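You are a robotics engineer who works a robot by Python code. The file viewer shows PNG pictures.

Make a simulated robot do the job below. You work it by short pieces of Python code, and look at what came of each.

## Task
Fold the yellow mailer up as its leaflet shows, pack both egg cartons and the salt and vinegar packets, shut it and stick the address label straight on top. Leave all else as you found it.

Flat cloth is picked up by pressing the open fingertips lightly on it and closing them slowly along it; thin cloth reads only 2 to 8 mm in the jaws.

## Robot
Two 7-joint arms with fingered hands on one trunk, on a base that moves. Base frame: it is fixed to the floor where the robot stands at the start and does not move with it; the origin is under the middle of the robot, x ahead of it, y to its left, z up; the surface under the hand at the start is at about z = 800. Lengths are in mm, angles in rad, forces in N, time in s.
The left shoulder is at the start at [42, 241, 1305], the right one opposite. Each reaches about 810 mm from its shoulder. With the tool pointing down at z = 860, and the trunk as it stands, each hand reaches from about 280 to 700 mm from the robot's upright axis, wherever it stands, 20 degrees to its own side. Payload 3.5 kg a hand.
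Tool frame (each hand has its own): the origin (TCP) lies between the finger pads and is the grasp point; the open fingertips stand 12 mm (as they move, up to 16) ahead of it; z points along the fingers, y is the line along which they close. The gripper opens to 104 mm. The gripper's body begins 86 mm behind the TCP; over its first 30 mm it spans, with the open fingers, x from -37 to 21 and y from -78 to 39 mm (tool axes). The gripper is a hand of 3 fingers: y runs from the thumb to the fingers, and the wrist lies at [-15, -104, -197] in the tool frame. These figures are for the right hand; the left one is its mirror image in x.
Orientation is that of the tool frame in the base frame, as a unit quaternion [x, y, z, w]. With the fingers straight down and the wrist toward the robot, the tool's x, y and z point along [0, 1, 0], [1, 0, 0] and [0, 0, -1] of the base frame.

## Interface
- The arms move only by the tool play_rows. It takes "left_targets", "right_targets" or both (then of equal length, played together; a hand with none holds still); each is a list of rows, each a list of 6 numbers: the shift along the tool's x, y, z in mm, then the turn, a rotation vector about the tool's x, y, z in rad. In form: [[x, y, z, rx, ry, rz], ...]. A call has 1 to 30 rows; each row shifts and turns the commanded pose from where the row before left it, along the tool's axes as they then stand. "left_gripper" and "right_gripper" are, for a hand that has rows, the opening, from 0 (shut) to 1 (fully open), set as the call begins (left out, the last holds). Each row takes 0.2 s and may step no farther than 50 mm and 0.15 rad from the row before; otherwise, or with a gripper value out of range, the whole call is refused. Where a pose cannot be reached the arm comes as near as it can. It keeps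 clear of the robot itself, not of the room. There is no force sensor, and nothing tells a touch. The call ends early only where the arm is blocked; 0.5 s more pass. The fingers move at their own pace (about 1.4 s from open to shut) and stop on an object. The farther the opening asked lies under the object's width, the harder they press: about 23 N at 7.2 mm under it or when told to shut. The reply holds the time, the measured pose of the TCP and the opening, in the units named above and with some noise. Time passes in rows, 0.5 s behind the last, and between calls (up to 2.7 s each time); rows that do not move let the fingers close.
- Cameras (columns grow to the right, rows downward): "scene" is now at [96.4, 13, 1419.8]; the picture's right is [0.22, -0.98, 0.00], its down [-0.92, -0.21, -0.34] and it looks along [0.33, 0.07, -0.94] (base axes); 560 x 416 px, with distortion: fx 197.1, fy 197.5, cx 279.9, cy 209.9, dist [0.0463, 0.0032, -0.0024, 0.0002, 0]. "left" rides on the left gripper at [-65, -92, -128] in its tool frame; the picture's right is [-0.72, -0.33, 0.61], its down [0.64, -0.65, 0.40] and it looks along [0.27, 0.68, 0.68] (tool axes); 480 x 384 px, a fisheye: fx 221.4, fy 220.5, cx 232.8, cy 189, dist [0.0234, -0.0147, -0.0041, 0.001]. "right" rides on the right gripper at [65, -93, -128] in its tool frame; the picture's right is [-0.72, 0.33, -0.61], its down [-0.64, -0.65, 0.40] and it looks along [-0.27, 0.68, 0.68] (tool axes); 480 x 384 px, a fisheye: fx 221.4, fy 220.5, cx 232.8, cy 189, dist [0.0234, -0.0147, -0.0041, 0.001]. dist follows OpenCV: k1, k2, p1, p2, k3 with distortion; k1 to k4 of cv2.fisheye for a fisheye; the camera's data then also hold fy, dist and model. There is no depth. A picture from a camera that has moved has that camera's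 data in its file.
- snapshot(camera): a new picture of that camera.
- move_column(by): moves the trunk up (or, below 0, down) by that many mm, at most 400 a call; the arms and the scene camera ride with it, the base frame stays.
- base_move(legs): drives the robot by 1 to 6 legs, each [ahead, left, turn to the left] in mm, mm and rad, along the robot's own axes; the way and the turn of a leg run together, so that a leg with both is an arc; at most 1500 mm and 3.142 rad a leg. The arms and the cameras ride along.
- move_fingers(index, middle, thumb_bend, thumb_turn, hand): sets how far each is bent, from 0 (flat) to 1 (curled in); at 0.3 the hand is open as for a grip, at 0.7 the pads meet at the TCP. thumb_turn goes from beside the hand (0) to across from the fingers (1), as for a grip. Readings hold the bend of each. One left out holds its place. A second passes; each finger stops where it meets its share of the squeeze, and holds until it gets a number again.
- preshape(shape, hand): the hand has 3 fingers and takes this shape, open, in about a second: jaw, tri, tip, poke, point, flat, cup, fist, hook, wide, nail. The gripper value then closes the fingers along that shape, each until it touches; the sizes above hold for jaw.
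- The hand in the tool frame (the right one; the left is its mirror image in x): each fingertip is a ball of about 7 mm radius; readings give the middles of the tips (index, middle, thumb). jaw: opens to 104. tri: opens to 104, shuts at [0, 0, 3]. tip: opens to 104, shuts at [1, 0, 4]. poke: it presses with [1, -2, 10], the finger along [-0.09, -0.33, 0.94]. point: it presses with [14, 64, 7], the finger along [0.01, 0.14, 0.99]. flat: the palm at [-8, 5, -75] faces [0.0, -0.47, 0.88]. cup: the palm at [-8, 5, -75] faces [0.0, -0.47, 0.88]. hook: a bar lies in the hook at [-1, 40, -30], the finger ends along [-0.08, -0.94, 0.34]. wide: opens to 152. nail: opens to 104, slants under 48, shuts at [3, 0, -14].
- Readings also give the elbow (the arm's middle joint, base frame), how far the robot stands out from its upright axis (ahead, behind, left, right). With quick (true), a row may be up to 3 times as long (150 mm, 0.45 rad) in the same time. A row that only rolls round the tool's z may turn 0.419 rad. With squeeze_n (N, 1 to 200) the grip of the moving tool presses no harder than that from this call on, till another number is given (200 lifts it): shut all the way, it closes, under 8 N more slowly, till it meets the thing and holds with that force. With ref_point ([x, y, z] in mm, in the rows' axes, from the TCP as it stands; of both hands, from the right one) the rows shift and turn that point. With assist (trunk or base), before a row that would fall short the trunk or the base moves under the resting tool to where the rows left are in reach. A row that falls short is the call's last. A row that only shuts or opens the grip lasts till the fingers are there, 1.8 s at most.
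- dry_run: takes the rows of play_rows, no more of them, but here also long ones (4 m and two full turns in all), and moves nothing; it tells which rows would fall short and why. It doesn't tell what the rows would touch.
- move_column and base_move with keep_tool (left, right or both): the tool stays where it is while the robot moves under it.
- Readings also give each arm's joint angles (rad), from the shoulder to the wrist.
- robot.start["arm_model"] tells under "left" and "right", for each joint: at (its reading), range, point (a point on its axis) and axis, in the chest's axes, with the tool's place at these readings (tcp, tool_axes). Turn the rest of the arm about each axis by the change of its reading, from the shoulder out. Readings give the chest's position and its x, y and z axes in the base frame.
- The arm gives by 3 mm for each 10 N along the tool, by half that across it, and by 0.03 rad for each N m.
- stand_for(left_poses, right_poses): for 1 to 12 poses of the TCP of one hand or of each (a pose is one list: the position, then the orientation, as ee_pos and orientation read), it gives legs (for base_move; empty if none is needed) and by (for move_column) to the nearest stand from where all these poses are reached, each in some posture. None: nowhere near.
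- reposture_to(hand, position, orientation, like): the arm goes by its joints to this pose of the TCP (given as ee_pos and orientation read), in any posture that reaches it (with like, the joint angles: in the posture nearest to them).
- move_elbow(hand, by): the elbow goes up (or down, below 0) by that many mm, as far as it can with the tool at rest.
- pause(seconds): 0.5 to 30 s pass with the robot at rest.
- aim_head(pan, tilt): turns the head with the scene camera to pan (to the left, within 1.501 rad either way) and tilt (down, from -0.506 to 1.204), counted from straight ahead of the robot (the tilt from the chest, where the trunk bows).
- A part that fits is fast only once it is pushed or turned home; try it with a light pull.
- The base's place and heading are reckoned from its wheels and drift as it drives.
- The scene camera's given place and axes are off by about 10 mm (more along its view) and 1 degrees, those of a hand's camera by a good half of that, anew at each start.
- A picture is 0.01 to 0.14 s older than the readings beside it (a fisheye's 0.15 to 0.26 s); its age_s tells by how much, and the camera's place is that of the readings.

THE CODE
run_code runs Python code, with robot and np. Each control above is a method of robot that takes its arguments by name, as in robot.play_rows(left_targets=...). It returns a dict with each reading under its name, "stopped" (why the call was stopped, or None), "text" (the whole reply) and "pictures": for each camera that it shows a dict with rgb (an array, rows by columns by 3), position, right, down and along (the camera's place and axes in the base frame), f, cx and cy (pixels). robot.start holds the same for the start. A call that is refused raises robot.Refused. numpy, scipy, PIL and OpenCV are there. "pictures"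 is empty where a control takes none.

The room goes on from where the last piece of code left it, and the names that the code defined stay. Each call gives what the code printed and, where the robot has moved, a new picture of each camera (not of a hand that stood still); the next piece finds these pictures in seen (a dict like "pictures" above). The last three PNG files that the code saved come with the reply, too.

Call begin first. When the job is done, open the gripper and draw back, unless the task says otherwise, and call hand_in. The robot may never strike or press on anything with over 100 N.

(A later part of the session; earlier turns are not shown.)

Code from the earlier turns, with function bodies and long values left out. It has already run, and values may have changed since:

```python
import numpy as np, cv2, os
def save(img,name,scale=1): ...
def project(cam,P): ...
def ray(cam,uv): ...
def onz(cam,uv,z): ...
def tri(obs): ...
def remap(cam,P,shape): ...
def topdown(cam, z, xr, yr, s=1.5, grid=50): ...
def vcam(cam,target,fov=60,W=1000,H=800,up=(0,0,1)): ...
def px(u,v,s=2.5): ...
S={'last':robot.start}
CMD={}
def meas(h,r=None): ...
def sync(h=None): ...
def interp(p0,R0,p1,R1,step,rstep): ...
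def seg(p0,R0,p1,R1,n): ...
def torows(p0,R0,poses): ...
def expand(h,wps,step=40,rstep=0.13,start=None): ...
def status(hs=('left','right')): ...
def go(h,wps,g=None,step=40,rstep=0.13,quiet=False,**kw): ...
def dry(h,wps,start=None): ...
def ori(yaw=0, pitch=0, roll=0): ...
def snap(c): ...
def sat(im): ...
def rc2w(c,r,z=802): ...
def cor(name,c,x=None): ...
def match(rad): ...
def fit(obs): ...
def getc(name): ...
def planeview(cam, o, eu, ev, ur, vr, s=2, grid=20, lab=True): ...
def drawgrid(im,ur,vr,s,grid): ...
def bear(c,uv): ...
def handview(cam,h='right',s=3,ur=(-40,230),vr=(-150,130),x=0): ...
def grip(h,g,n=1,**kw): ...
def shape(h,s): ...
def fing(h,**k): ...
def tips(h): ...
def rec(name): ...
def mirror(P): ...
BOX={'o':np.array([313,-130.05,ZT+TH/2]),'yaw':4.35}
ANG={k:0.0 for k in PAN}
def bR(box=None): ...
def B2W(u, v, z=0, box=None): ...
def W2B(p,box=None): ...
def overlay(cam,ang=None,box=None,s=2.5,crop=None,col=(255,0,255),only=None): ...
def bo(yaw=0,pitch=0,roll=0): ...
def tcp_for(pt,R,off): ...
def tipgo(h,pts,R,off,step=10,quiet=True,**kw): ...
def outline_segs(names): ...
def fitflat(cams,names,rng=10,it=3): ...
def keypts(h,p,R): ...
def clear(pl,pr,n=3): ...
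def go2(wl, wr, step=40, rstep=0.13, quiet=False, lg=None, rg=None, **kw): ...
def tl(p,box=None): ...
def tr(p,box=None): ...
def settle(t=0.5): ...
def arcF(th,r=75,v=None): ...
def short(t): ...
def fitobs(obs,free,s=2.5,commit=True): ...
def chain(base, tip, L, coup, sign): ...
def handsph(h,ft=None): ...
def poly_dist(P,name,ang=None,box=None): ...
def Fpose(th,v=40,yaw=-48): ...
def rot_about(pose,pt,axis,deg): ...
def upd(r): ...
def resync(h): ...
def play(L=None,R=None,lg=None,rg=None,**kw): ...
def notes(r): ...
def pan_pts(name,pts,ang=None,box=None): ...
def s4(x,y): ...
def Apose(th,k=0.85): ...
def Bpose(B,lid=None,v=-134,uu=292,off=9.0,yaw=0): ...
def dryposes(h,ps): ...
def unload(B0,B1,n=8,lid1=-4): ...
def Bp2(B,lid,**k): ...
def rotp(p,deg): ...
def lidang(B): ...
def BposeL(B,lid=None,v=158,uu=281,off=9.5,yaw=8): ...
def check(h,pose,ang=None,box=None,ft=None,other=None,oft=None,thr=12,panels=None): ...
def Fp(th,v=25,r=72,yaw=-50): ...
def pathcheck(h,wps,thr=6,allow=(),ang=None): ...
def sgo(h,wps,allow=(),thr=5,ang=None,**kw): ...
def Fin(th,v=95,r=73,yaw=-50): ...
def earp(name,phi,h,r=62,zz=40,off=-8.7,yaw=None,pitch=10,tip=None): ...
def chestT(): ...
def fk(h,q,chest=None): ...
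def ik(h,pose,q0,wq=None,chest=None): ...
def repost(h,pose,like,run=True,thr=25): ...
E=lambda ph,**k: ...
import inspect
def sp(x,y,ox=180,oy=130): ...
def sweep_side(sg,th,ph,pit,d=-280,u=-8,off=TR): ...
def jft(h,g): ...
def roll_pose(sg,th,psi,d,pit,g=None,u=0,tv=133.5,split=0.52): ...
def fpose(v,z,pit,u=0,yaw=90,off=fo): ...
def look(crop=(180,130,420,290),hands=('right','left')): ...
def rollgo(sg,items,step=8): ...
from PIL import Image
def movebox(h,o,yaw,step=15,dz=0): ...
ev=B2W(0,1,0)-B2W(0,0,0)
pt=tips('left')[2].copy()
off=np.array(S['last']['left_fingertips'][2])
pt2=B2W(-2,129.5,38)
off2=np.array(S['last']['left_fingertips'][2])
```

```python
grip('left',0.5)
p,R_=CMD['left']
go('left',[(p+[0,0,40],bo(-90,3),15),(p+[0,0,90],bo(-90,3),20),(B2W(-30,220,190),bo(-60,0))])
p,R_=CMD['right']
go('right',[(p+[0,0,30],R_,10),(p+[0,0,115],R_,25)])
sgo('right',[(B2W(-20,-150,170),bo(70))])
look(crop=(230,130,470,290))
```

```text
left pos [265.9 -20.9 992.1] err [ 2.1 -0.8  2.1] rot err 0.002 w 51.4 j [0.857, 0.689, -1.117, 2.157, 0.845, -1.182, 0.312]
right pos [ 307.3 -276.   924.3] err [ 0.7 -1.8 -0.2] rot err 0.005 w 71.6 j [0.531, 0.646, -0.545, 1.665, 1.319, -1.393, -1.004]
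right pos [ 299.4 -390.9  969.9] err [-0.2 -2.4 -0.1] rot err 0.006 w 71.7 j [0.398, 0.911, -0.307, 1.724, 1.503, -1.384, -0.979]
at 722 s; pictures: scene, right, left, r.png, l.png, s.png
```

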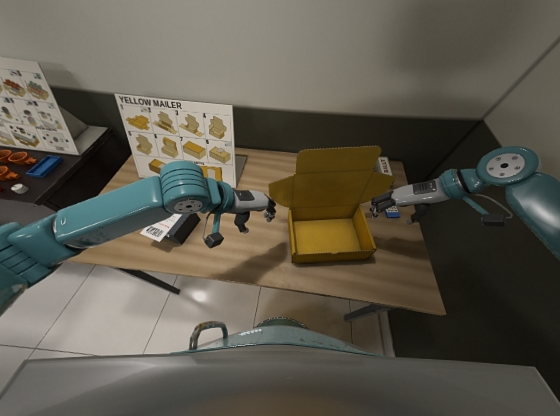

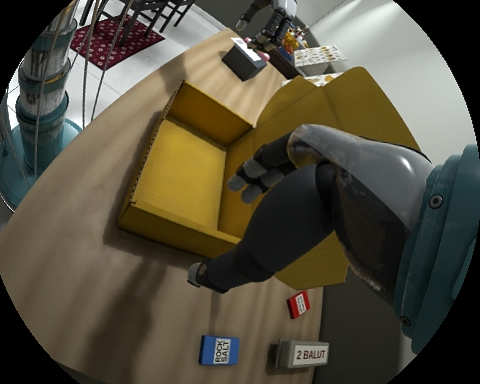

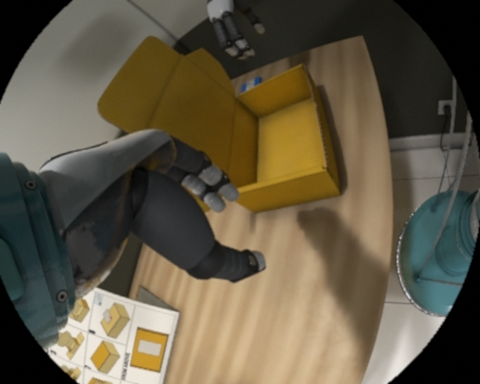

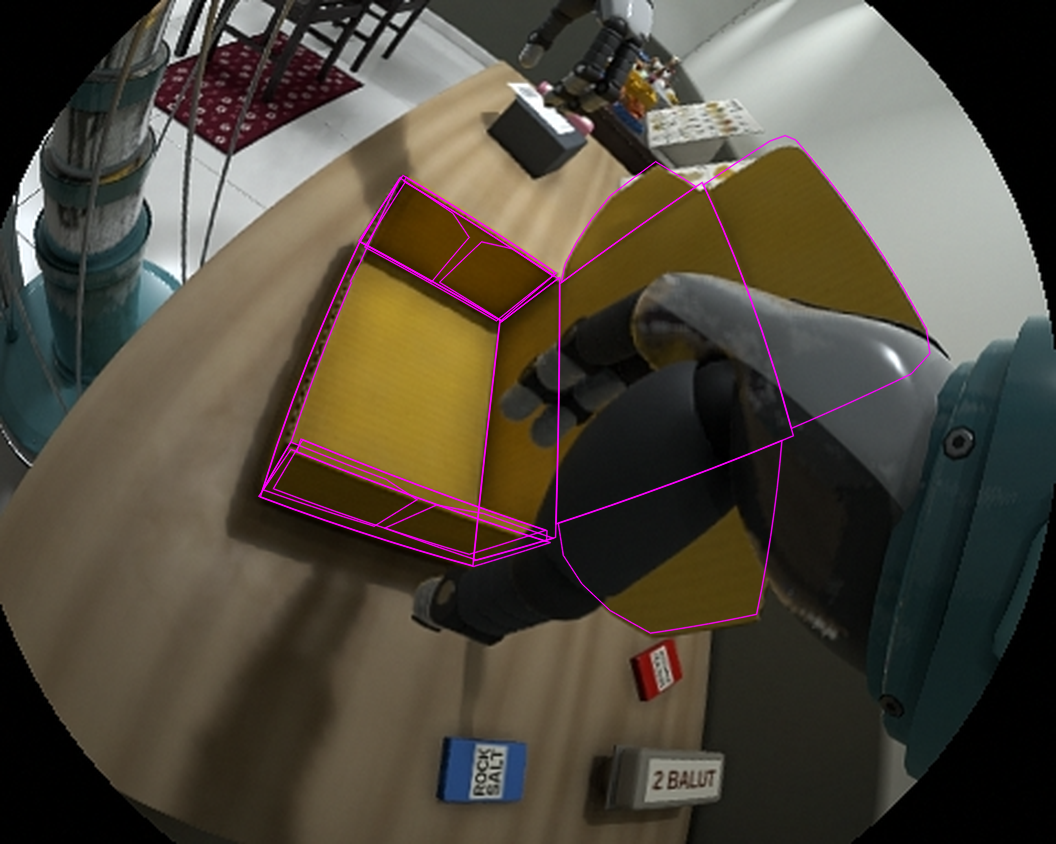

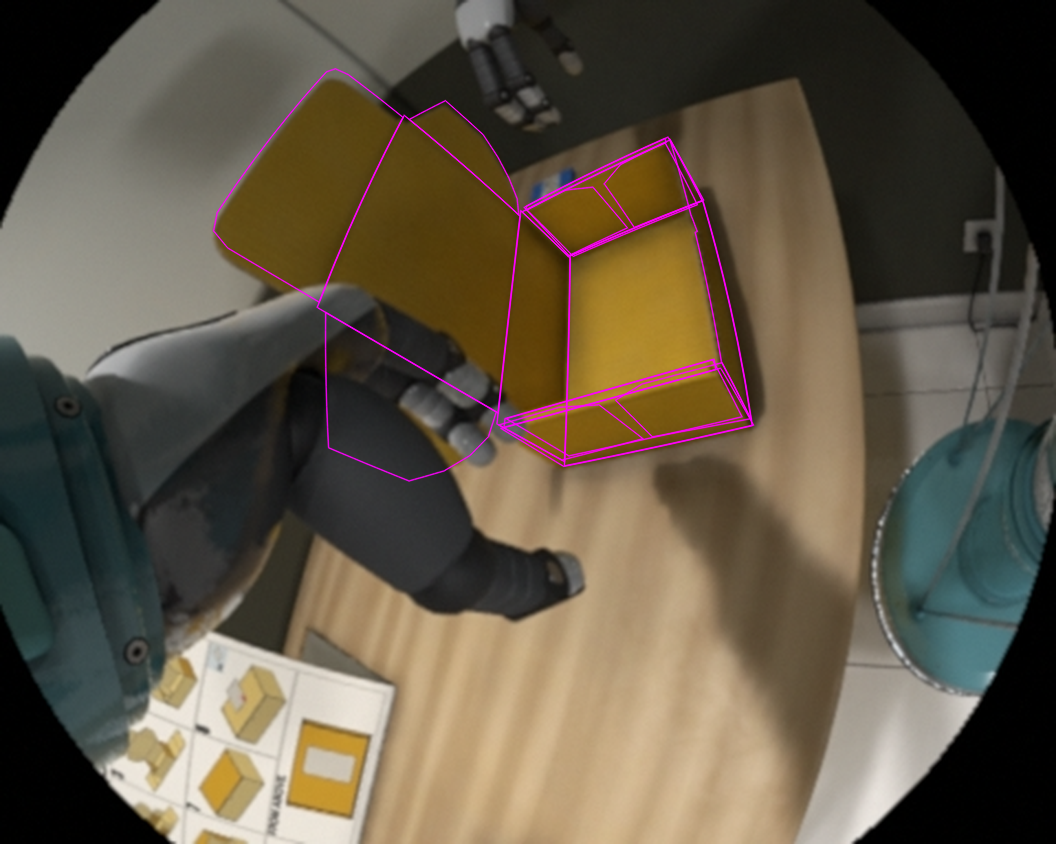

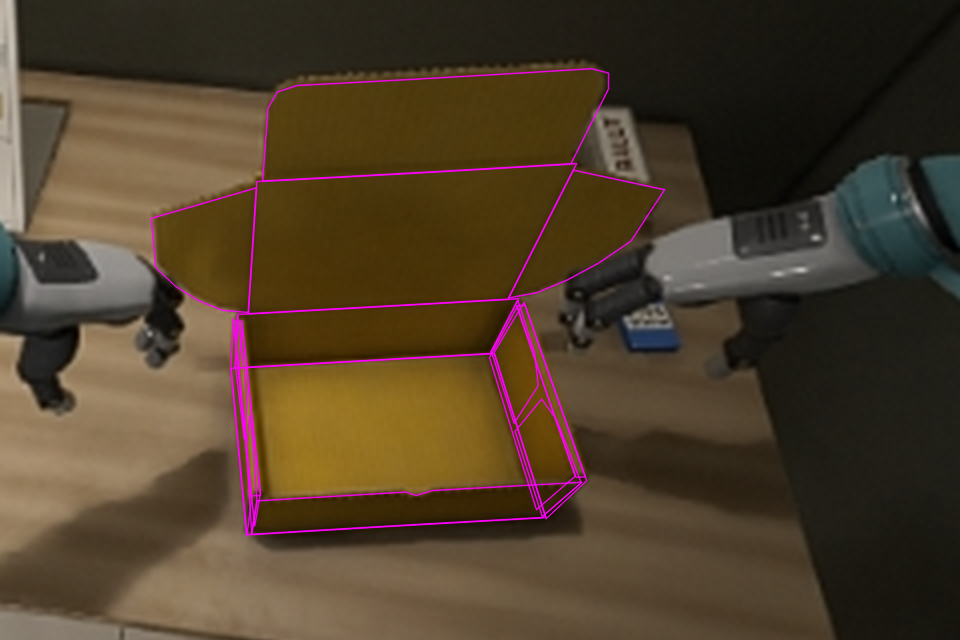

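```python
grip('left',0.4)
PLw=(B2W(0,120.3,58),bo(-90,0))
sgo('left',[(B2W(0,120.3,125),bo(-90,0)),PLw+(12,)],allow=('SL','IL','eFL','eBL','bL'))
grip('left',0,squeeze_n=16)
movebox('left',(320,-50),0.0)
grip('left',0.4)
p,R_=CMD['left']
go('left',[(p+[0,0,30],R_,12),(p+[0,0,75],R_,20)])
look(crop=(170,130,410,290))
```

```text
left pos [ 300.9 -119.4  858.7] err [ 0.2 -1.9  0.7] rot err 0.005 w 40.2 j [0.871, 0.269, -1.288, 1.365, 1.201, -0.899, -0.611]
ok
left pos [319.9  68.9 858.7] err [-0.1 -1.4  0.7] rot err 0.003 w 6.0 j [0.822, 0.67, -1.147, 1.419, 1.569, -1.002, -1.126]
left pos [319.3  69.  932.2] err [-0.7 -1.3 -0.8] rot err 0.004 w 39.9 j [0.925, 0.757, -1.131, 1.609, 1.587, -1.091, -0.958]
at 735 s; pictures: scene, left, r.png, l.png, s.png
```

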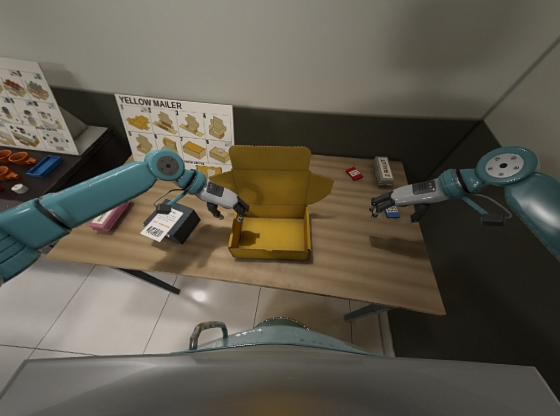

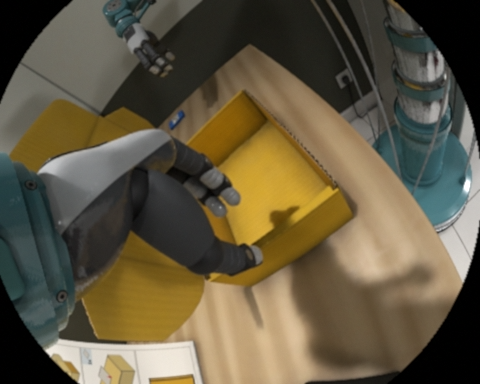

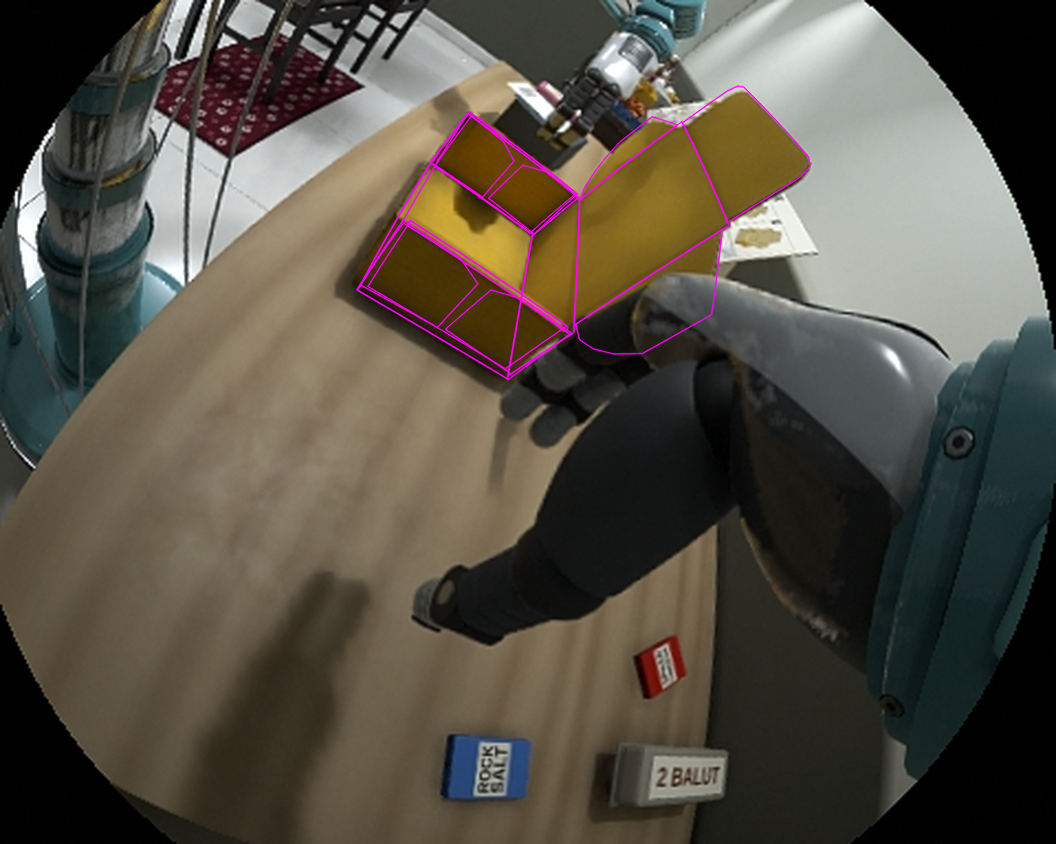

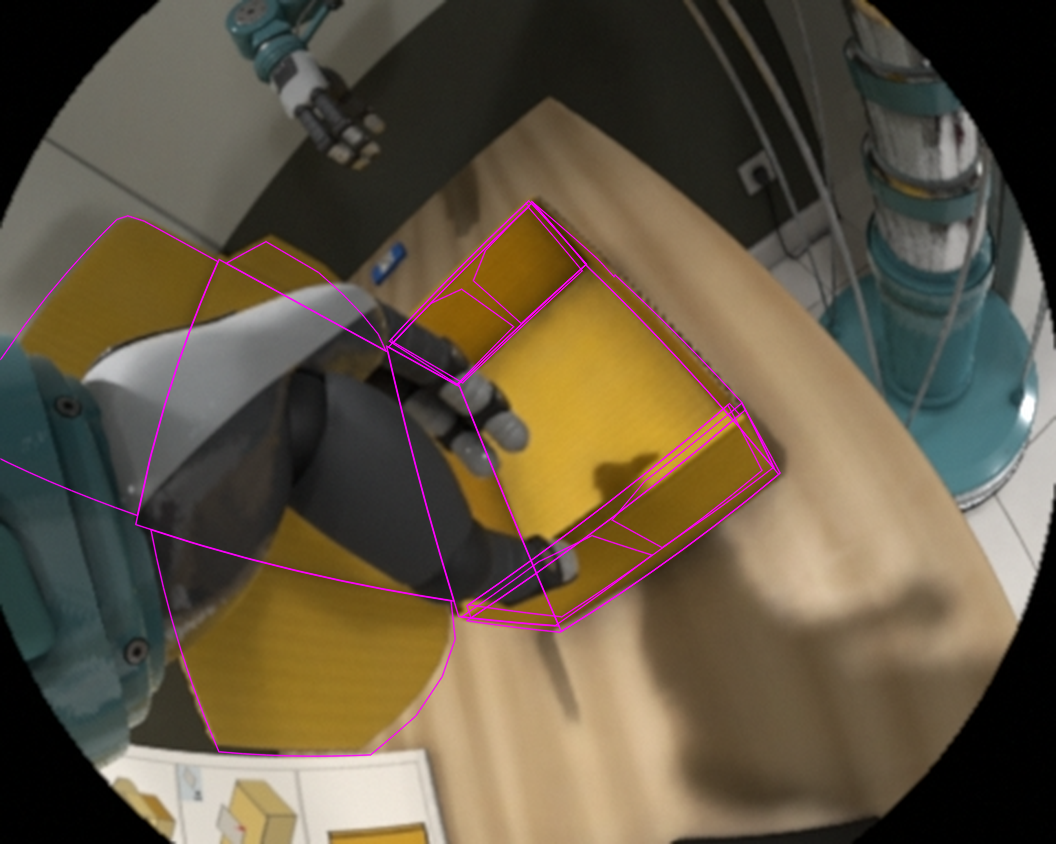

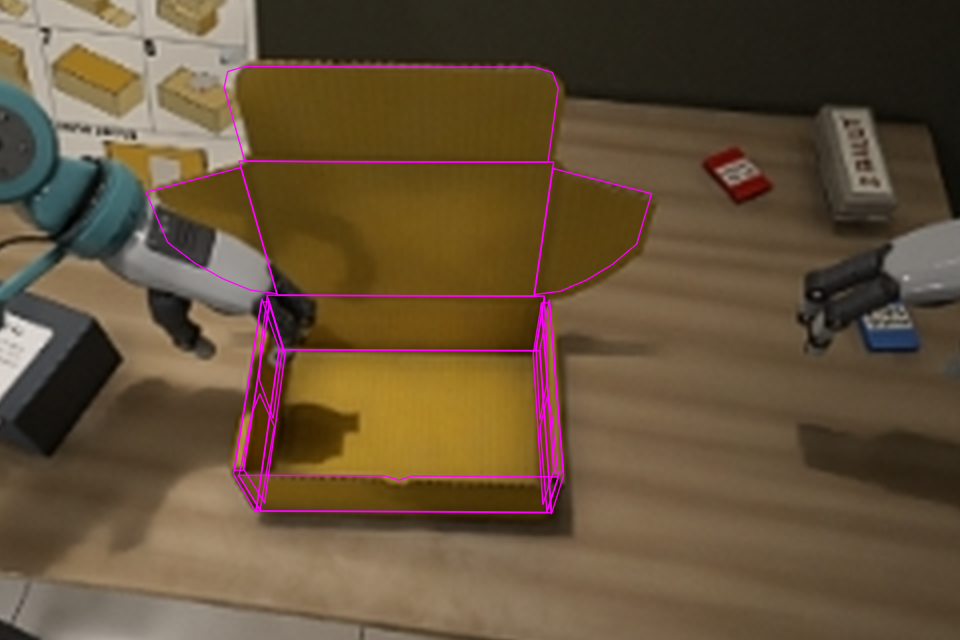

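```python
BOX['o']=np.array([318.5,-51,801.4]); BOX['yaw']=-0.7
wr1=[(np.array([330,-420,980.]),ori(30,0,0)),(np.array([450,-470,930.]),ori(0,10,0))]
print(dryposes('right',expand('right',wr1)))
wl1=[(np.array([290,150,990.]),ori(-60,0,0)),(np.array([270,330,1000.]),ori(-20,0,0)),(np.array([300,460,960.]),ori(10,0,0))]
print(pathcheck('left',wl1,thr=40),dryposes('left',expand('left',wl1)))
print(robot.stand_for(right_poses=[list(np.r_[620,-520,835])+list(ori(85,0,0).as_quat())]))
```

```text
ok
{} ok
{'stopped': None, 'text': 'legs: [[150.0, -150.0, 0.0], [0.0, 0.0, 0.524]]\nby: -100.0', 'legs': [[150.0, -150.0, 0.0], [0.0, 0.0, 0.524]], 'by': -100.0, 'pictures': {}}
at 735 s; pictures: scene
```

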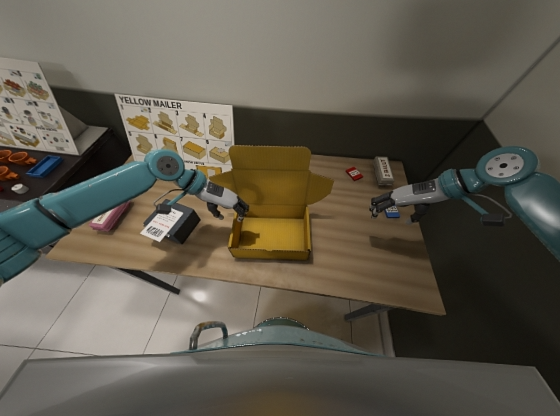

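```python
V={}
go('right',wr1[:1]); settle(0.5); snap('right'); V['r1']=getc('right')
go('right',wr1[1:]); settle(0.5); snap('right'); V['r2']=getc('right')
go('left',wl1[:2]); settle(0.5); snap('left'); V['l1']=getc('left')
go('left',wl1[2:]); settle(0.5); snap('left'); V['l2']=getc('left')
snap('scene'); V['s']=getc('scene')
def two(a,b,name,s=2):
    im=np.hstack([V[a]['rgb'],V[b]['rgb']]); save(im,name,s)
two('r1','r2','r.png'); two('l1','l2','l.png')
```

```text
right pos [ 331.2 -419.   978.1] err [ 1.2  1.  -1.9] rot err 0.003 w 71.7 j [0.223, 0.93, -0.161, 1.909, 1.075, -1.162, -0.159]
right pos [ 451.1 -470.3  931. ] err [ 1.1 -0.3  1. ] rot err 0.010 w 71.7 j [0.412, 0.634, -0.202, 1.489, 0.567, -0.927, 0.138]
left pos [ 270.8  328.7 1001.1] err [ 0.8 -1.3  1.1] rot err 0.005 w 39.9 j [0.635, 1.669, -1.019, 2.044, 1.34, -0.499, 0.152]
left pos [301.2 456.7 959.2] err [ 1.2 -3.3 -0.8] rot err 0.003 w 39.9 j [0.6, 1.578, -1.049, 1.693, 1.096, -0.478, 0.62]
at 744 s; pictures: scene, right, left, r.png, l.png
```

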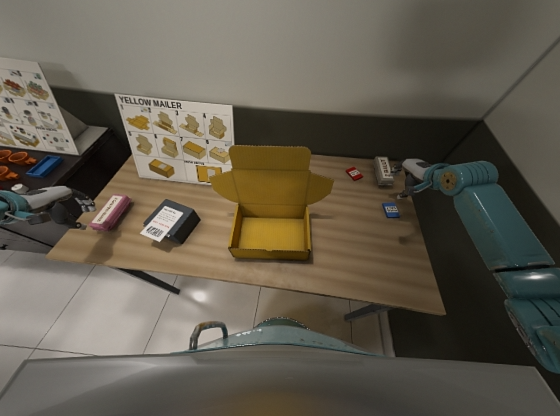

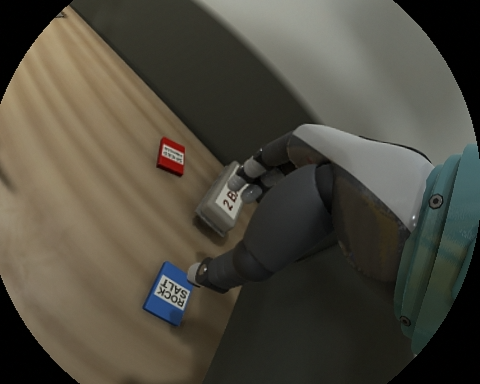

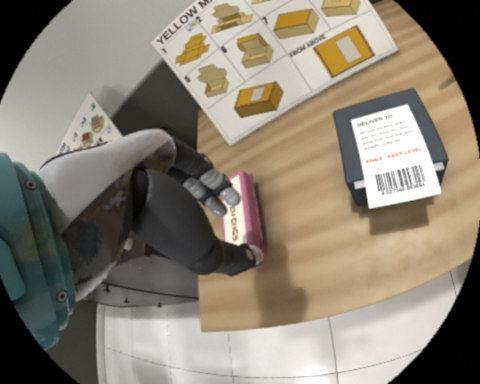

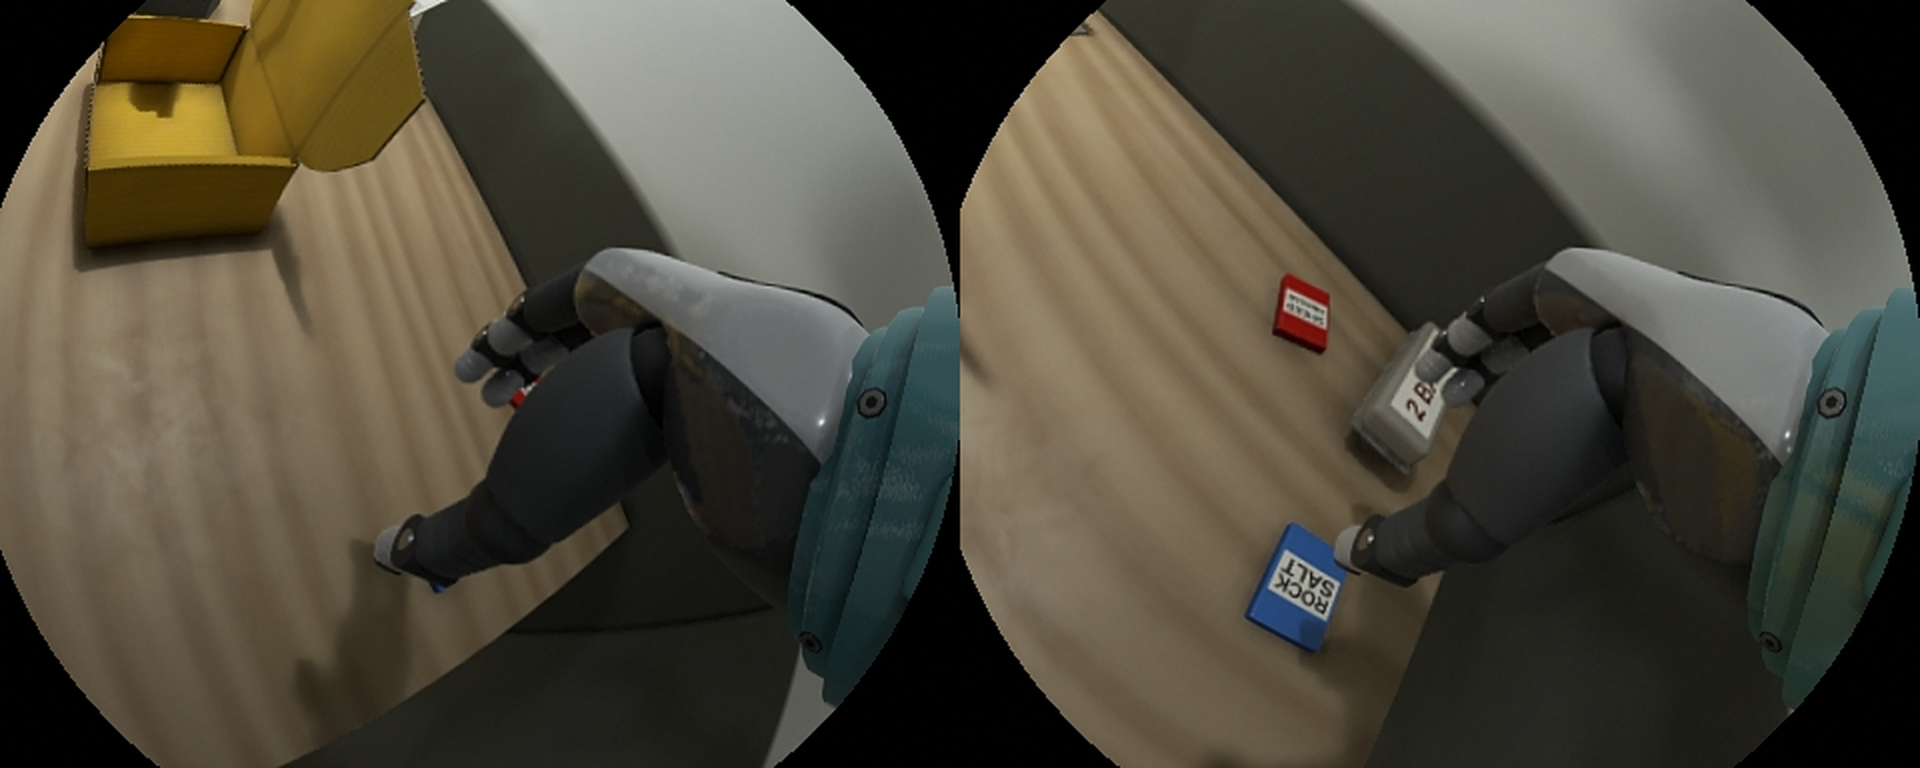

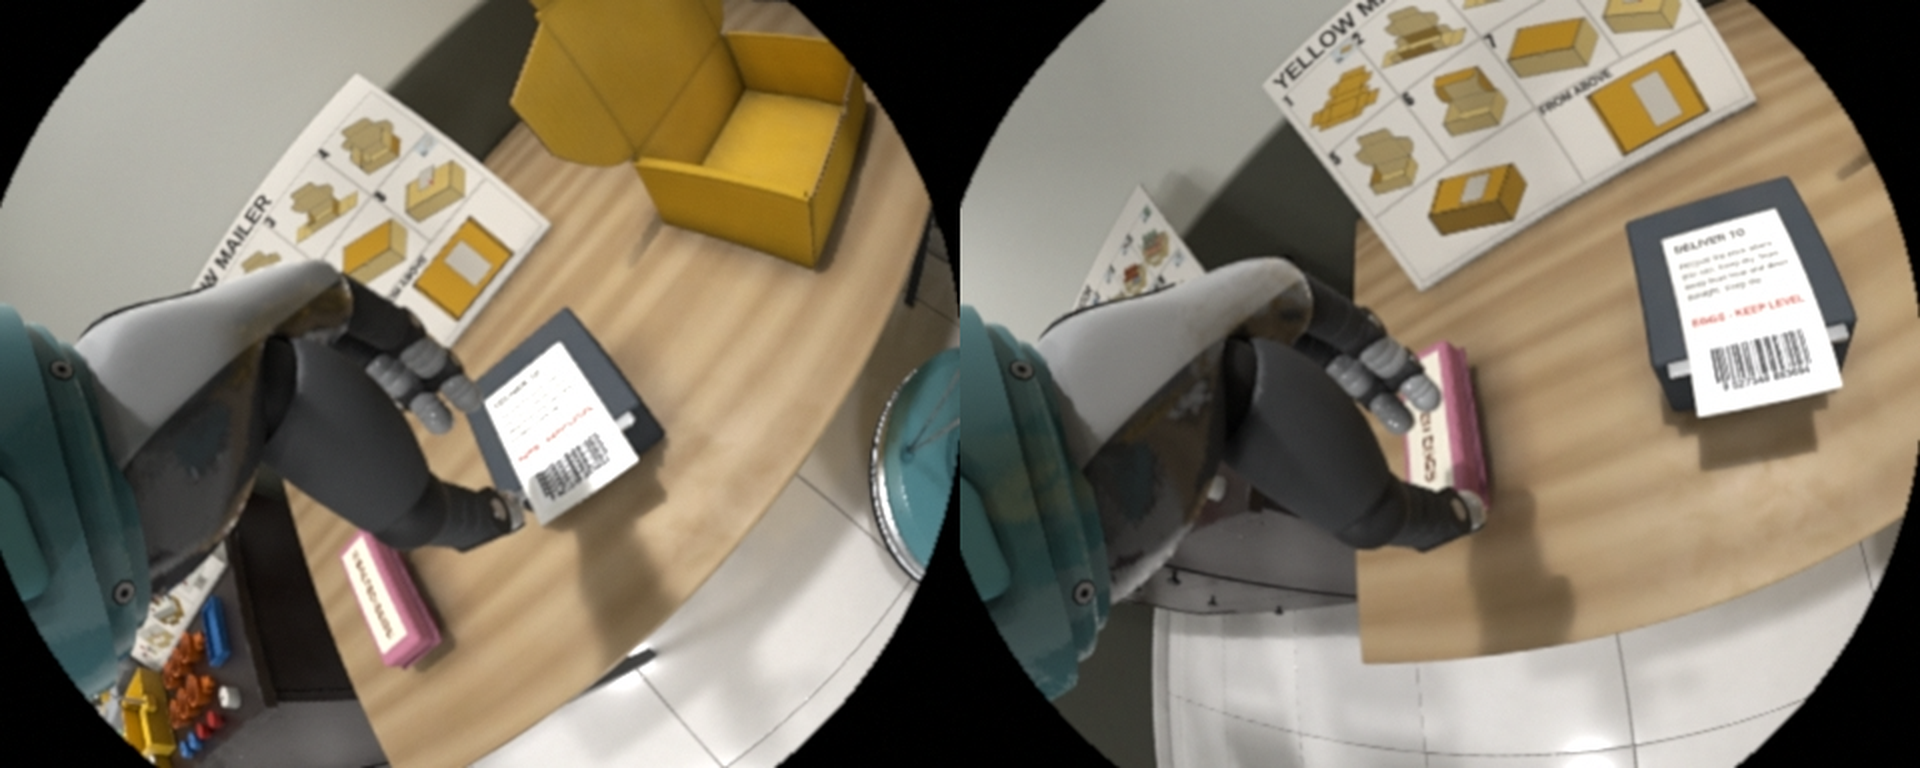

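```python
wr2=[(np.array([440,-520,930.]),ori(-25,10,0))]
wl2=[(np.array([290,520,940.]),ori(45,5,0))]
print(dryposes('right',expand('right',wr2)),dryposes('left',expand('left',wl2)))
go('right',wr2); settle(0.5); snap('right'); V['r3']=getc('right')
go('left',wl2); settle(0.5); snap('left'); V['l3']=getc('left')
two('r3','l3','r.png')
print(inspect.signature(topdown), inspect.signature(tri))
```

```text
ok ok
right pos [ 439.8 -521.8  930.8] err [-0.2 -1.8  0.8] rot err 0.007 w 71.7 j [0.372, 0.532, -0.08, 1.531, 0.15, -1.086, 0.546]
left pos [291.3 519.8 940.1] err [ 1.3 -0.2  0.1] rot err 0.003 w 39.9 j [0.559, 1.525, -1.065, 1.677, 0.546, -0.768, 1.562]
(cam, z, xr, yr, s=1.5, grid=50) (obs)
at 748 s; pictures: scene, right, left, r.png
```

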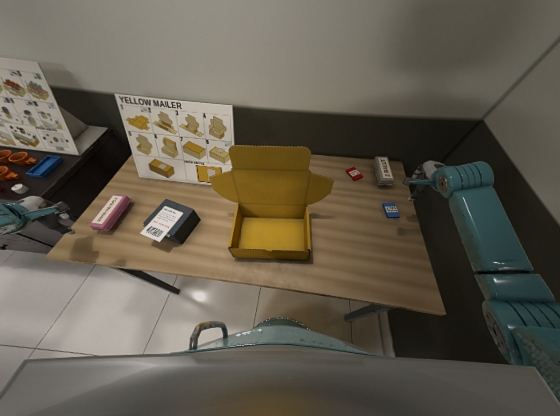

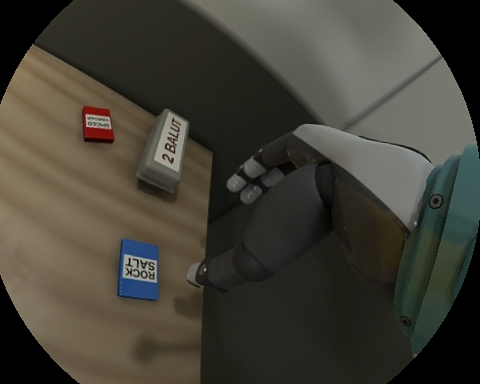

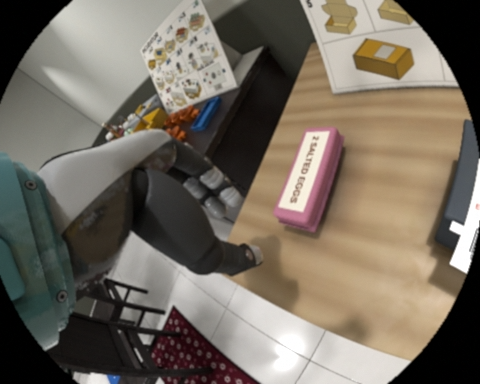

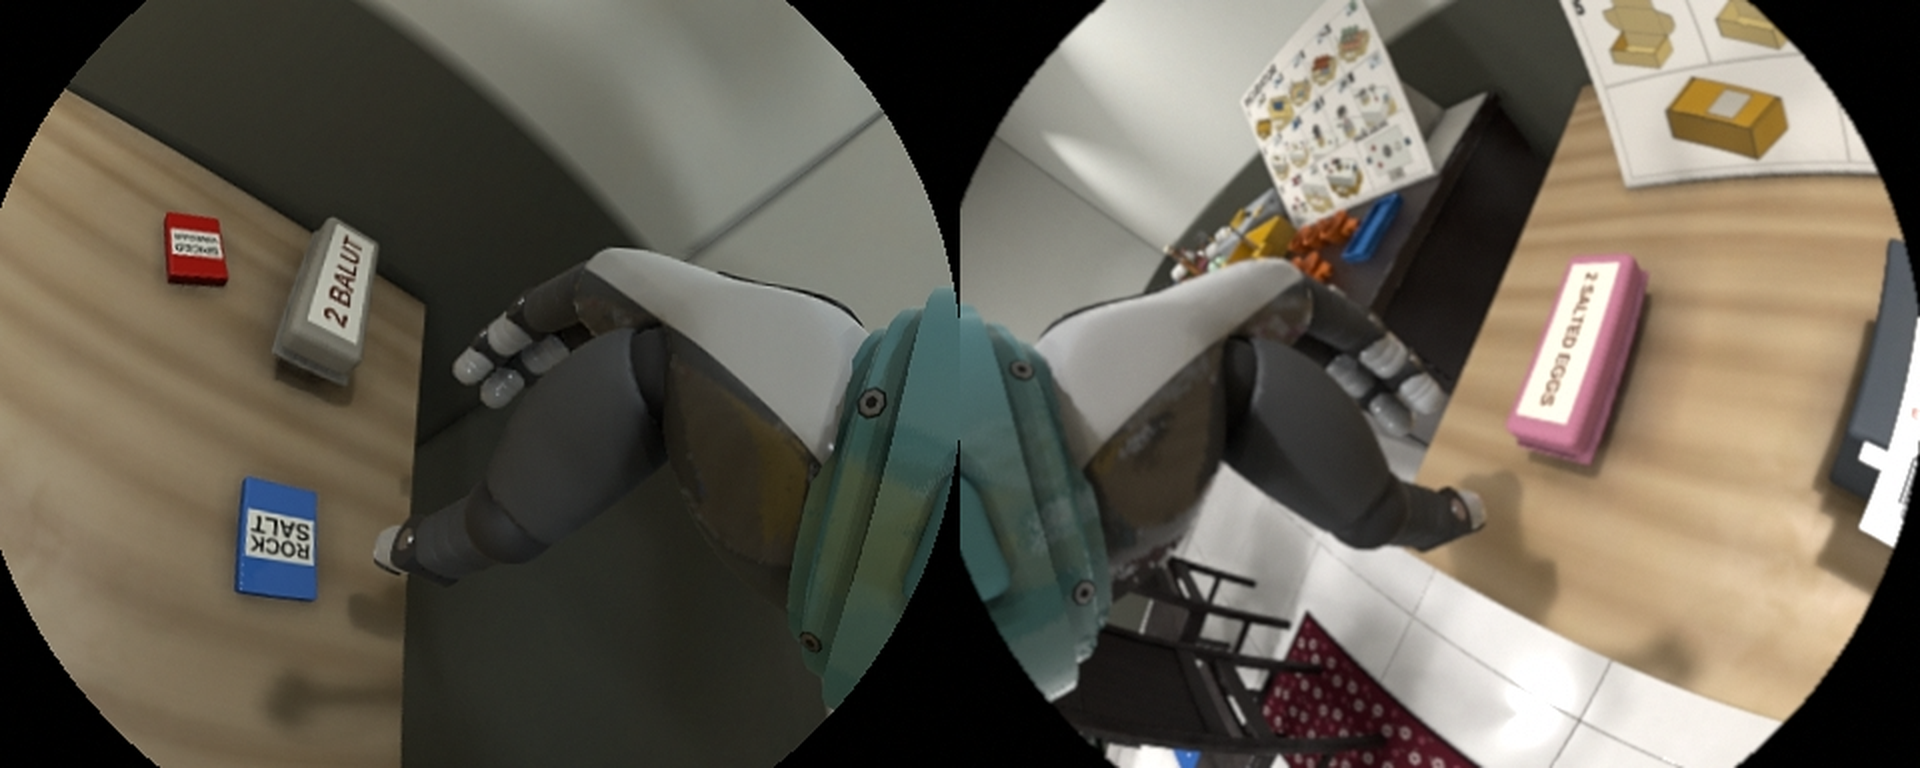

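```python
from PIL import ImageDraw
def zoom(cam,x0,y0,w,h,s=6):
    im=Image.fromarray(cam['rgb'][y0:y0+h,x0:x0+w]).resize((w*s,h*s),Image.BICUBIC)
    return np.array(im)
def zp(x,y,x0,y0,s=6,ox=0): return np.array([(x-ox+0.5)/s-0.5+x0,(y+0.5)/s-0.5+y0])
save(np.hstack([zoom(V['l3'],255,115,110,130),zoom(V['l1'],150,235,110,130),zoom(V['s'],60,150,100,130)]),'l.png',1)
save(np.hstack([zoom(V['r3'],75,90,130,130),zoom(V['r2'],145,120,110,130),zoom(V['s'],335,130,80,130)]),'r.png',1)
```

```text
at 748 s; pictures: l.png, r.png
```

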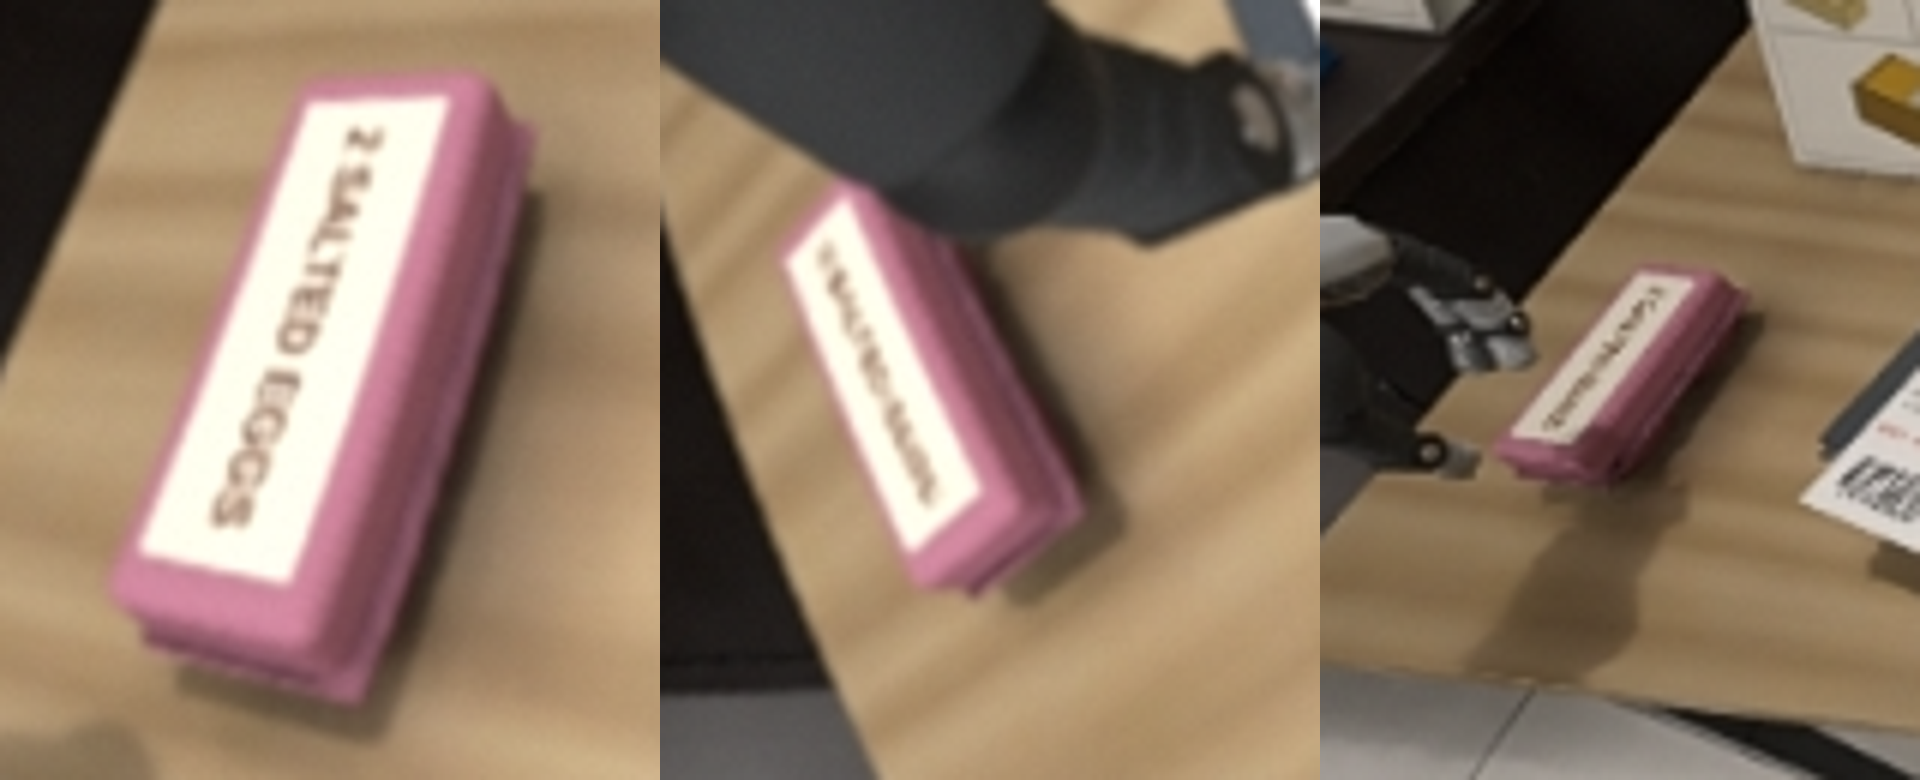

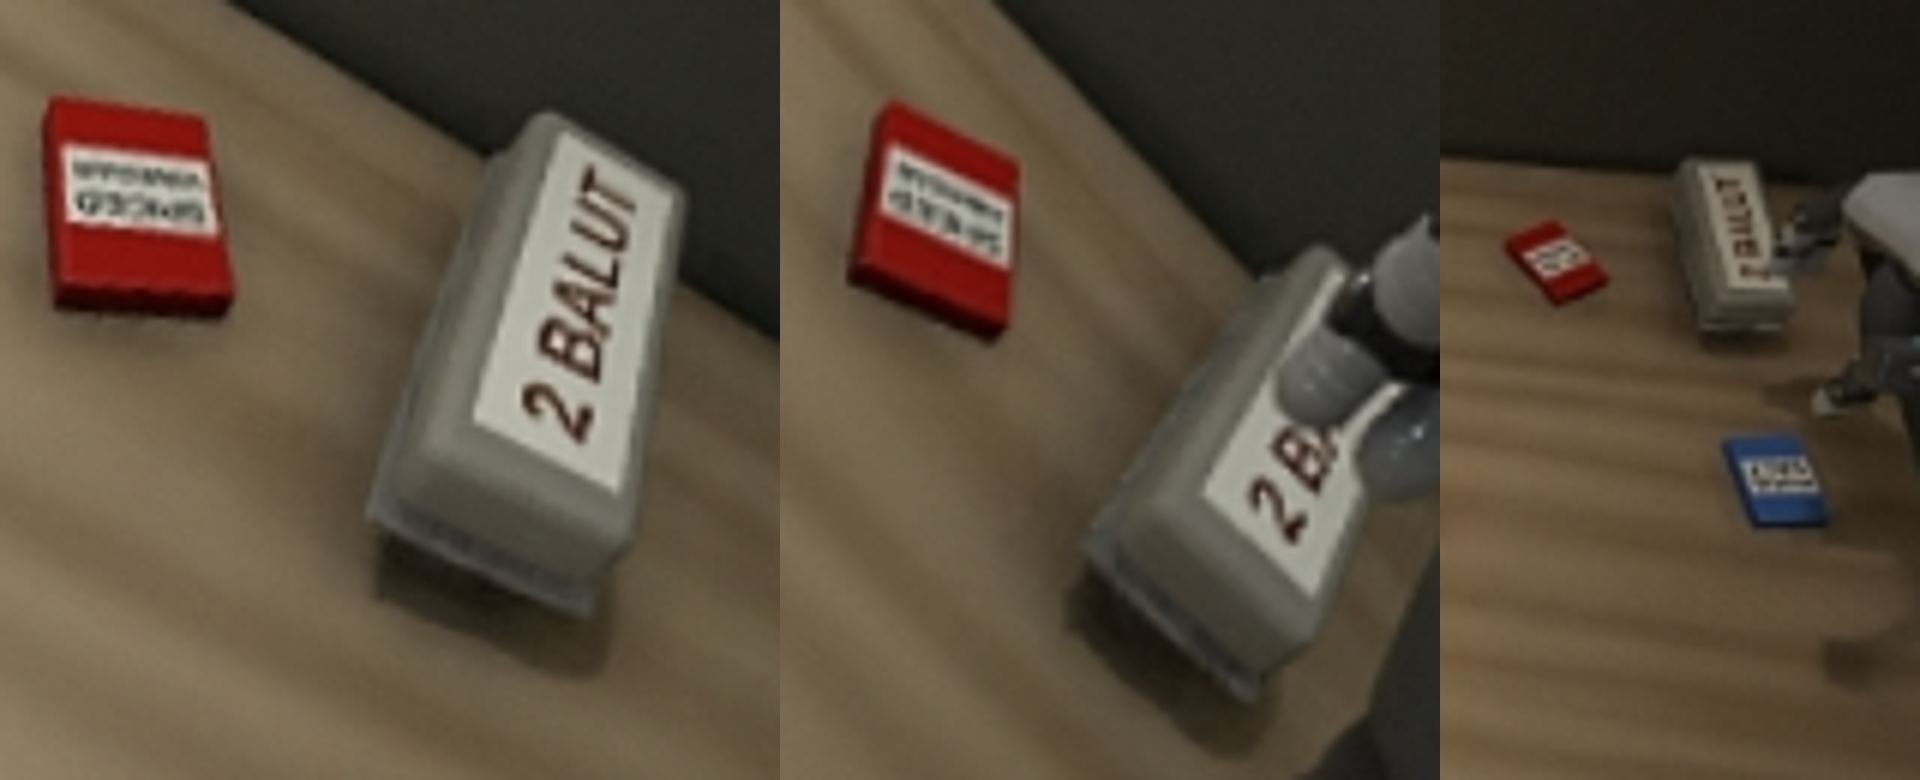

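```python
A=lambda x,y:(V['l3'],zp(x,y,255,115)); B_=lambda x,y:(V['l1'],zp(x,y,150,235,ox=660)); C=lambda x,y:(V['s'],zp(x,y,60,150,ox=1320))
print('pink label')
for o in [[A(308,101),B_(784,260),C(1640,273)],[A(448,96),B_(849,198),C(1692,280)],[A(291,583),B_(979,492),C(1567,444)],[A(140,552),B_(912,553),C(1512,435)]]:
    print(tri(o),tri(o[:2]))
print('pink rim')
for o in [[A(358,703),B_(1083,513),C(1612,485)],[A(140,640),B_(975,598)],[A(537,130),C(1750,295)]]: print(tri(o))
A=lambda x,y:(V['r3'],zp(x,y,75,90)); B_=lambda x,y:(V['r2'],zp(x,y,145,120,ox=780)); C=lambda x,y:(V['s'],zp(x,y,335,130,ox=1440))
print('grey label')
for o in [[A(474,420),B_(1203,488),C(1730,288)],[A(617,494),B_(1310,596),C(1786,290)],[A(562,133),C(1698,166)],[A(675,195),C(1752,167)]]: print(tri(o))
print('grey rim')
for o in [[A(366,514),B_(1084,550),C(1701,327)],[A(588,612),B_(1252,698),C(1790,330)],[A(488,158),B_(1260,280)]]: print(tri(o))
print('red')
for o in [[A(54,98),B_(890,102),C(1508,236)],[A(205,118),B_(1018,160),C(1556,221)],[A(234,298),B_(1007,323),C(1609,278)],[A(62,285),B_(862,262),C(1557,298)]]: print(tri(o))
print('blue')
A=lambda x,y:(V['r3'],px(x,y,2)); B_=lambda x,y:(V['r2'],px(x-960,y,2))
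for o in [[A(246,477),B_(1293,523),C(1726,437)],[A(240,595),B_(1249,621),C(1757,523)],[A(316,600),B_(1318,652),C(1829,520)],[A(317,490),C(1797,435)]]: print(tri(o))
```

```text
pink label
(array([458. , 530.6, 853.2]), array([0.7, 0.5, 0.1])) (array([443.4, 520.3, 867.3]), array([0.1, 0.1]))
(array([449.3, 493.6, 855.8]), array([0.6, 0.8, 0.6])) (array([447.8, 492.7, 856.1]), array([0.5, 0.3]))
(array([334.7, 506.1, 861.1]), array([1.1, 0.8, 0.1])) (array([334.8, 506.4, 860.5]), array([1.1, 0.7]))
(array([344. , 545.9, 853. ]), array([0.7, 0.6, 0.4])) (array([342.5, 544.7, 854.5]), array([0.6, 0.4]))
pink rim
(array([324.6, 503.2, 828.4]), array([1. , 1.2, 0.8]))
(array([333.9, 559.2, 824.7]), array([0.1, 0.1]))
(array([459.4, 481.7, 829.5]), array([0.3, 0.1]))
grey label
(array([ 547.2, -482.1,  857.4]), array([0.9, 0.9, 0.3]))
(array([ 544.7, -516.4,  857. ]), array([0.5, 0.4, 0.1]))
(array([ 664.3, -492.2,  853.1]), array([0.1, 0. ]))
(array([ 659.7, -526.8,  855.9]), array([0.1, 0. ]))
grey rim
(array([ 539.3, -473.5,  827.8]), array([0.1, 0.3, 0.1]))
(array([ 524.6, -520. ,  841.3]), array([0.6, 0.4, 0.1]))
(array([ 678.9, -482.3,  825.1]), array([0., 0.]))
red
(array([ 636.9, -366.5,  812.3]), array([0.7, 0.8, 0.4]))
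(array([ 652.6, -404.2,  814.2]), array([0.9, 0.9, 0.2]))
(array([ 598.1, -431.3,  812.3]), array([0.9, 0.9, 0.1]))
(array([ 581.9, -392.7,  809.6]), array([0.6, 0.6, 0.1]))
blue
(array([ 461.8, -476.4,  810. ]), array([0.2, 0.2, 0.1]))
(array([ 396.9, -479.4,  808.7]), array([0.9, 0.4, 0.4]))
(array([ 400.4, -523.1,  807.9]), array([0.5, 0.3, 0.2]))
(array([ 467.3, -523.9,  805. ]), array([0.8, 0.3]))
at 748 s; pictures: none, as the robot has not moved
```

```python
def td(cam,z,xr,yr,s=4,grid=20):
    r=topdown(cam,z,xr,yr,s,grid); return np.array(r)
a=td(V['l3'],856,(300,490),(460,580)); b=td(V['l3'],827,(300,490),(460,580)); c=td(V['l1'],827,(300,490),(460,580))
save(np.hstack([a,b,c]),'l.png',1)
a=td(V['r3'],856,(510,700),(-565,-445)); b=td(V['r3'],827,(510,700),(-565,-445)); c=td(V['r3'],812,(510,700),(-460,-340)); d=td(V['r3'],810,(340,530),(-560,-440))
save(np.hstack([a,b,c,d]),'r.png',1)
```

```text
at 748 s; pictures: l.png, r.png
```

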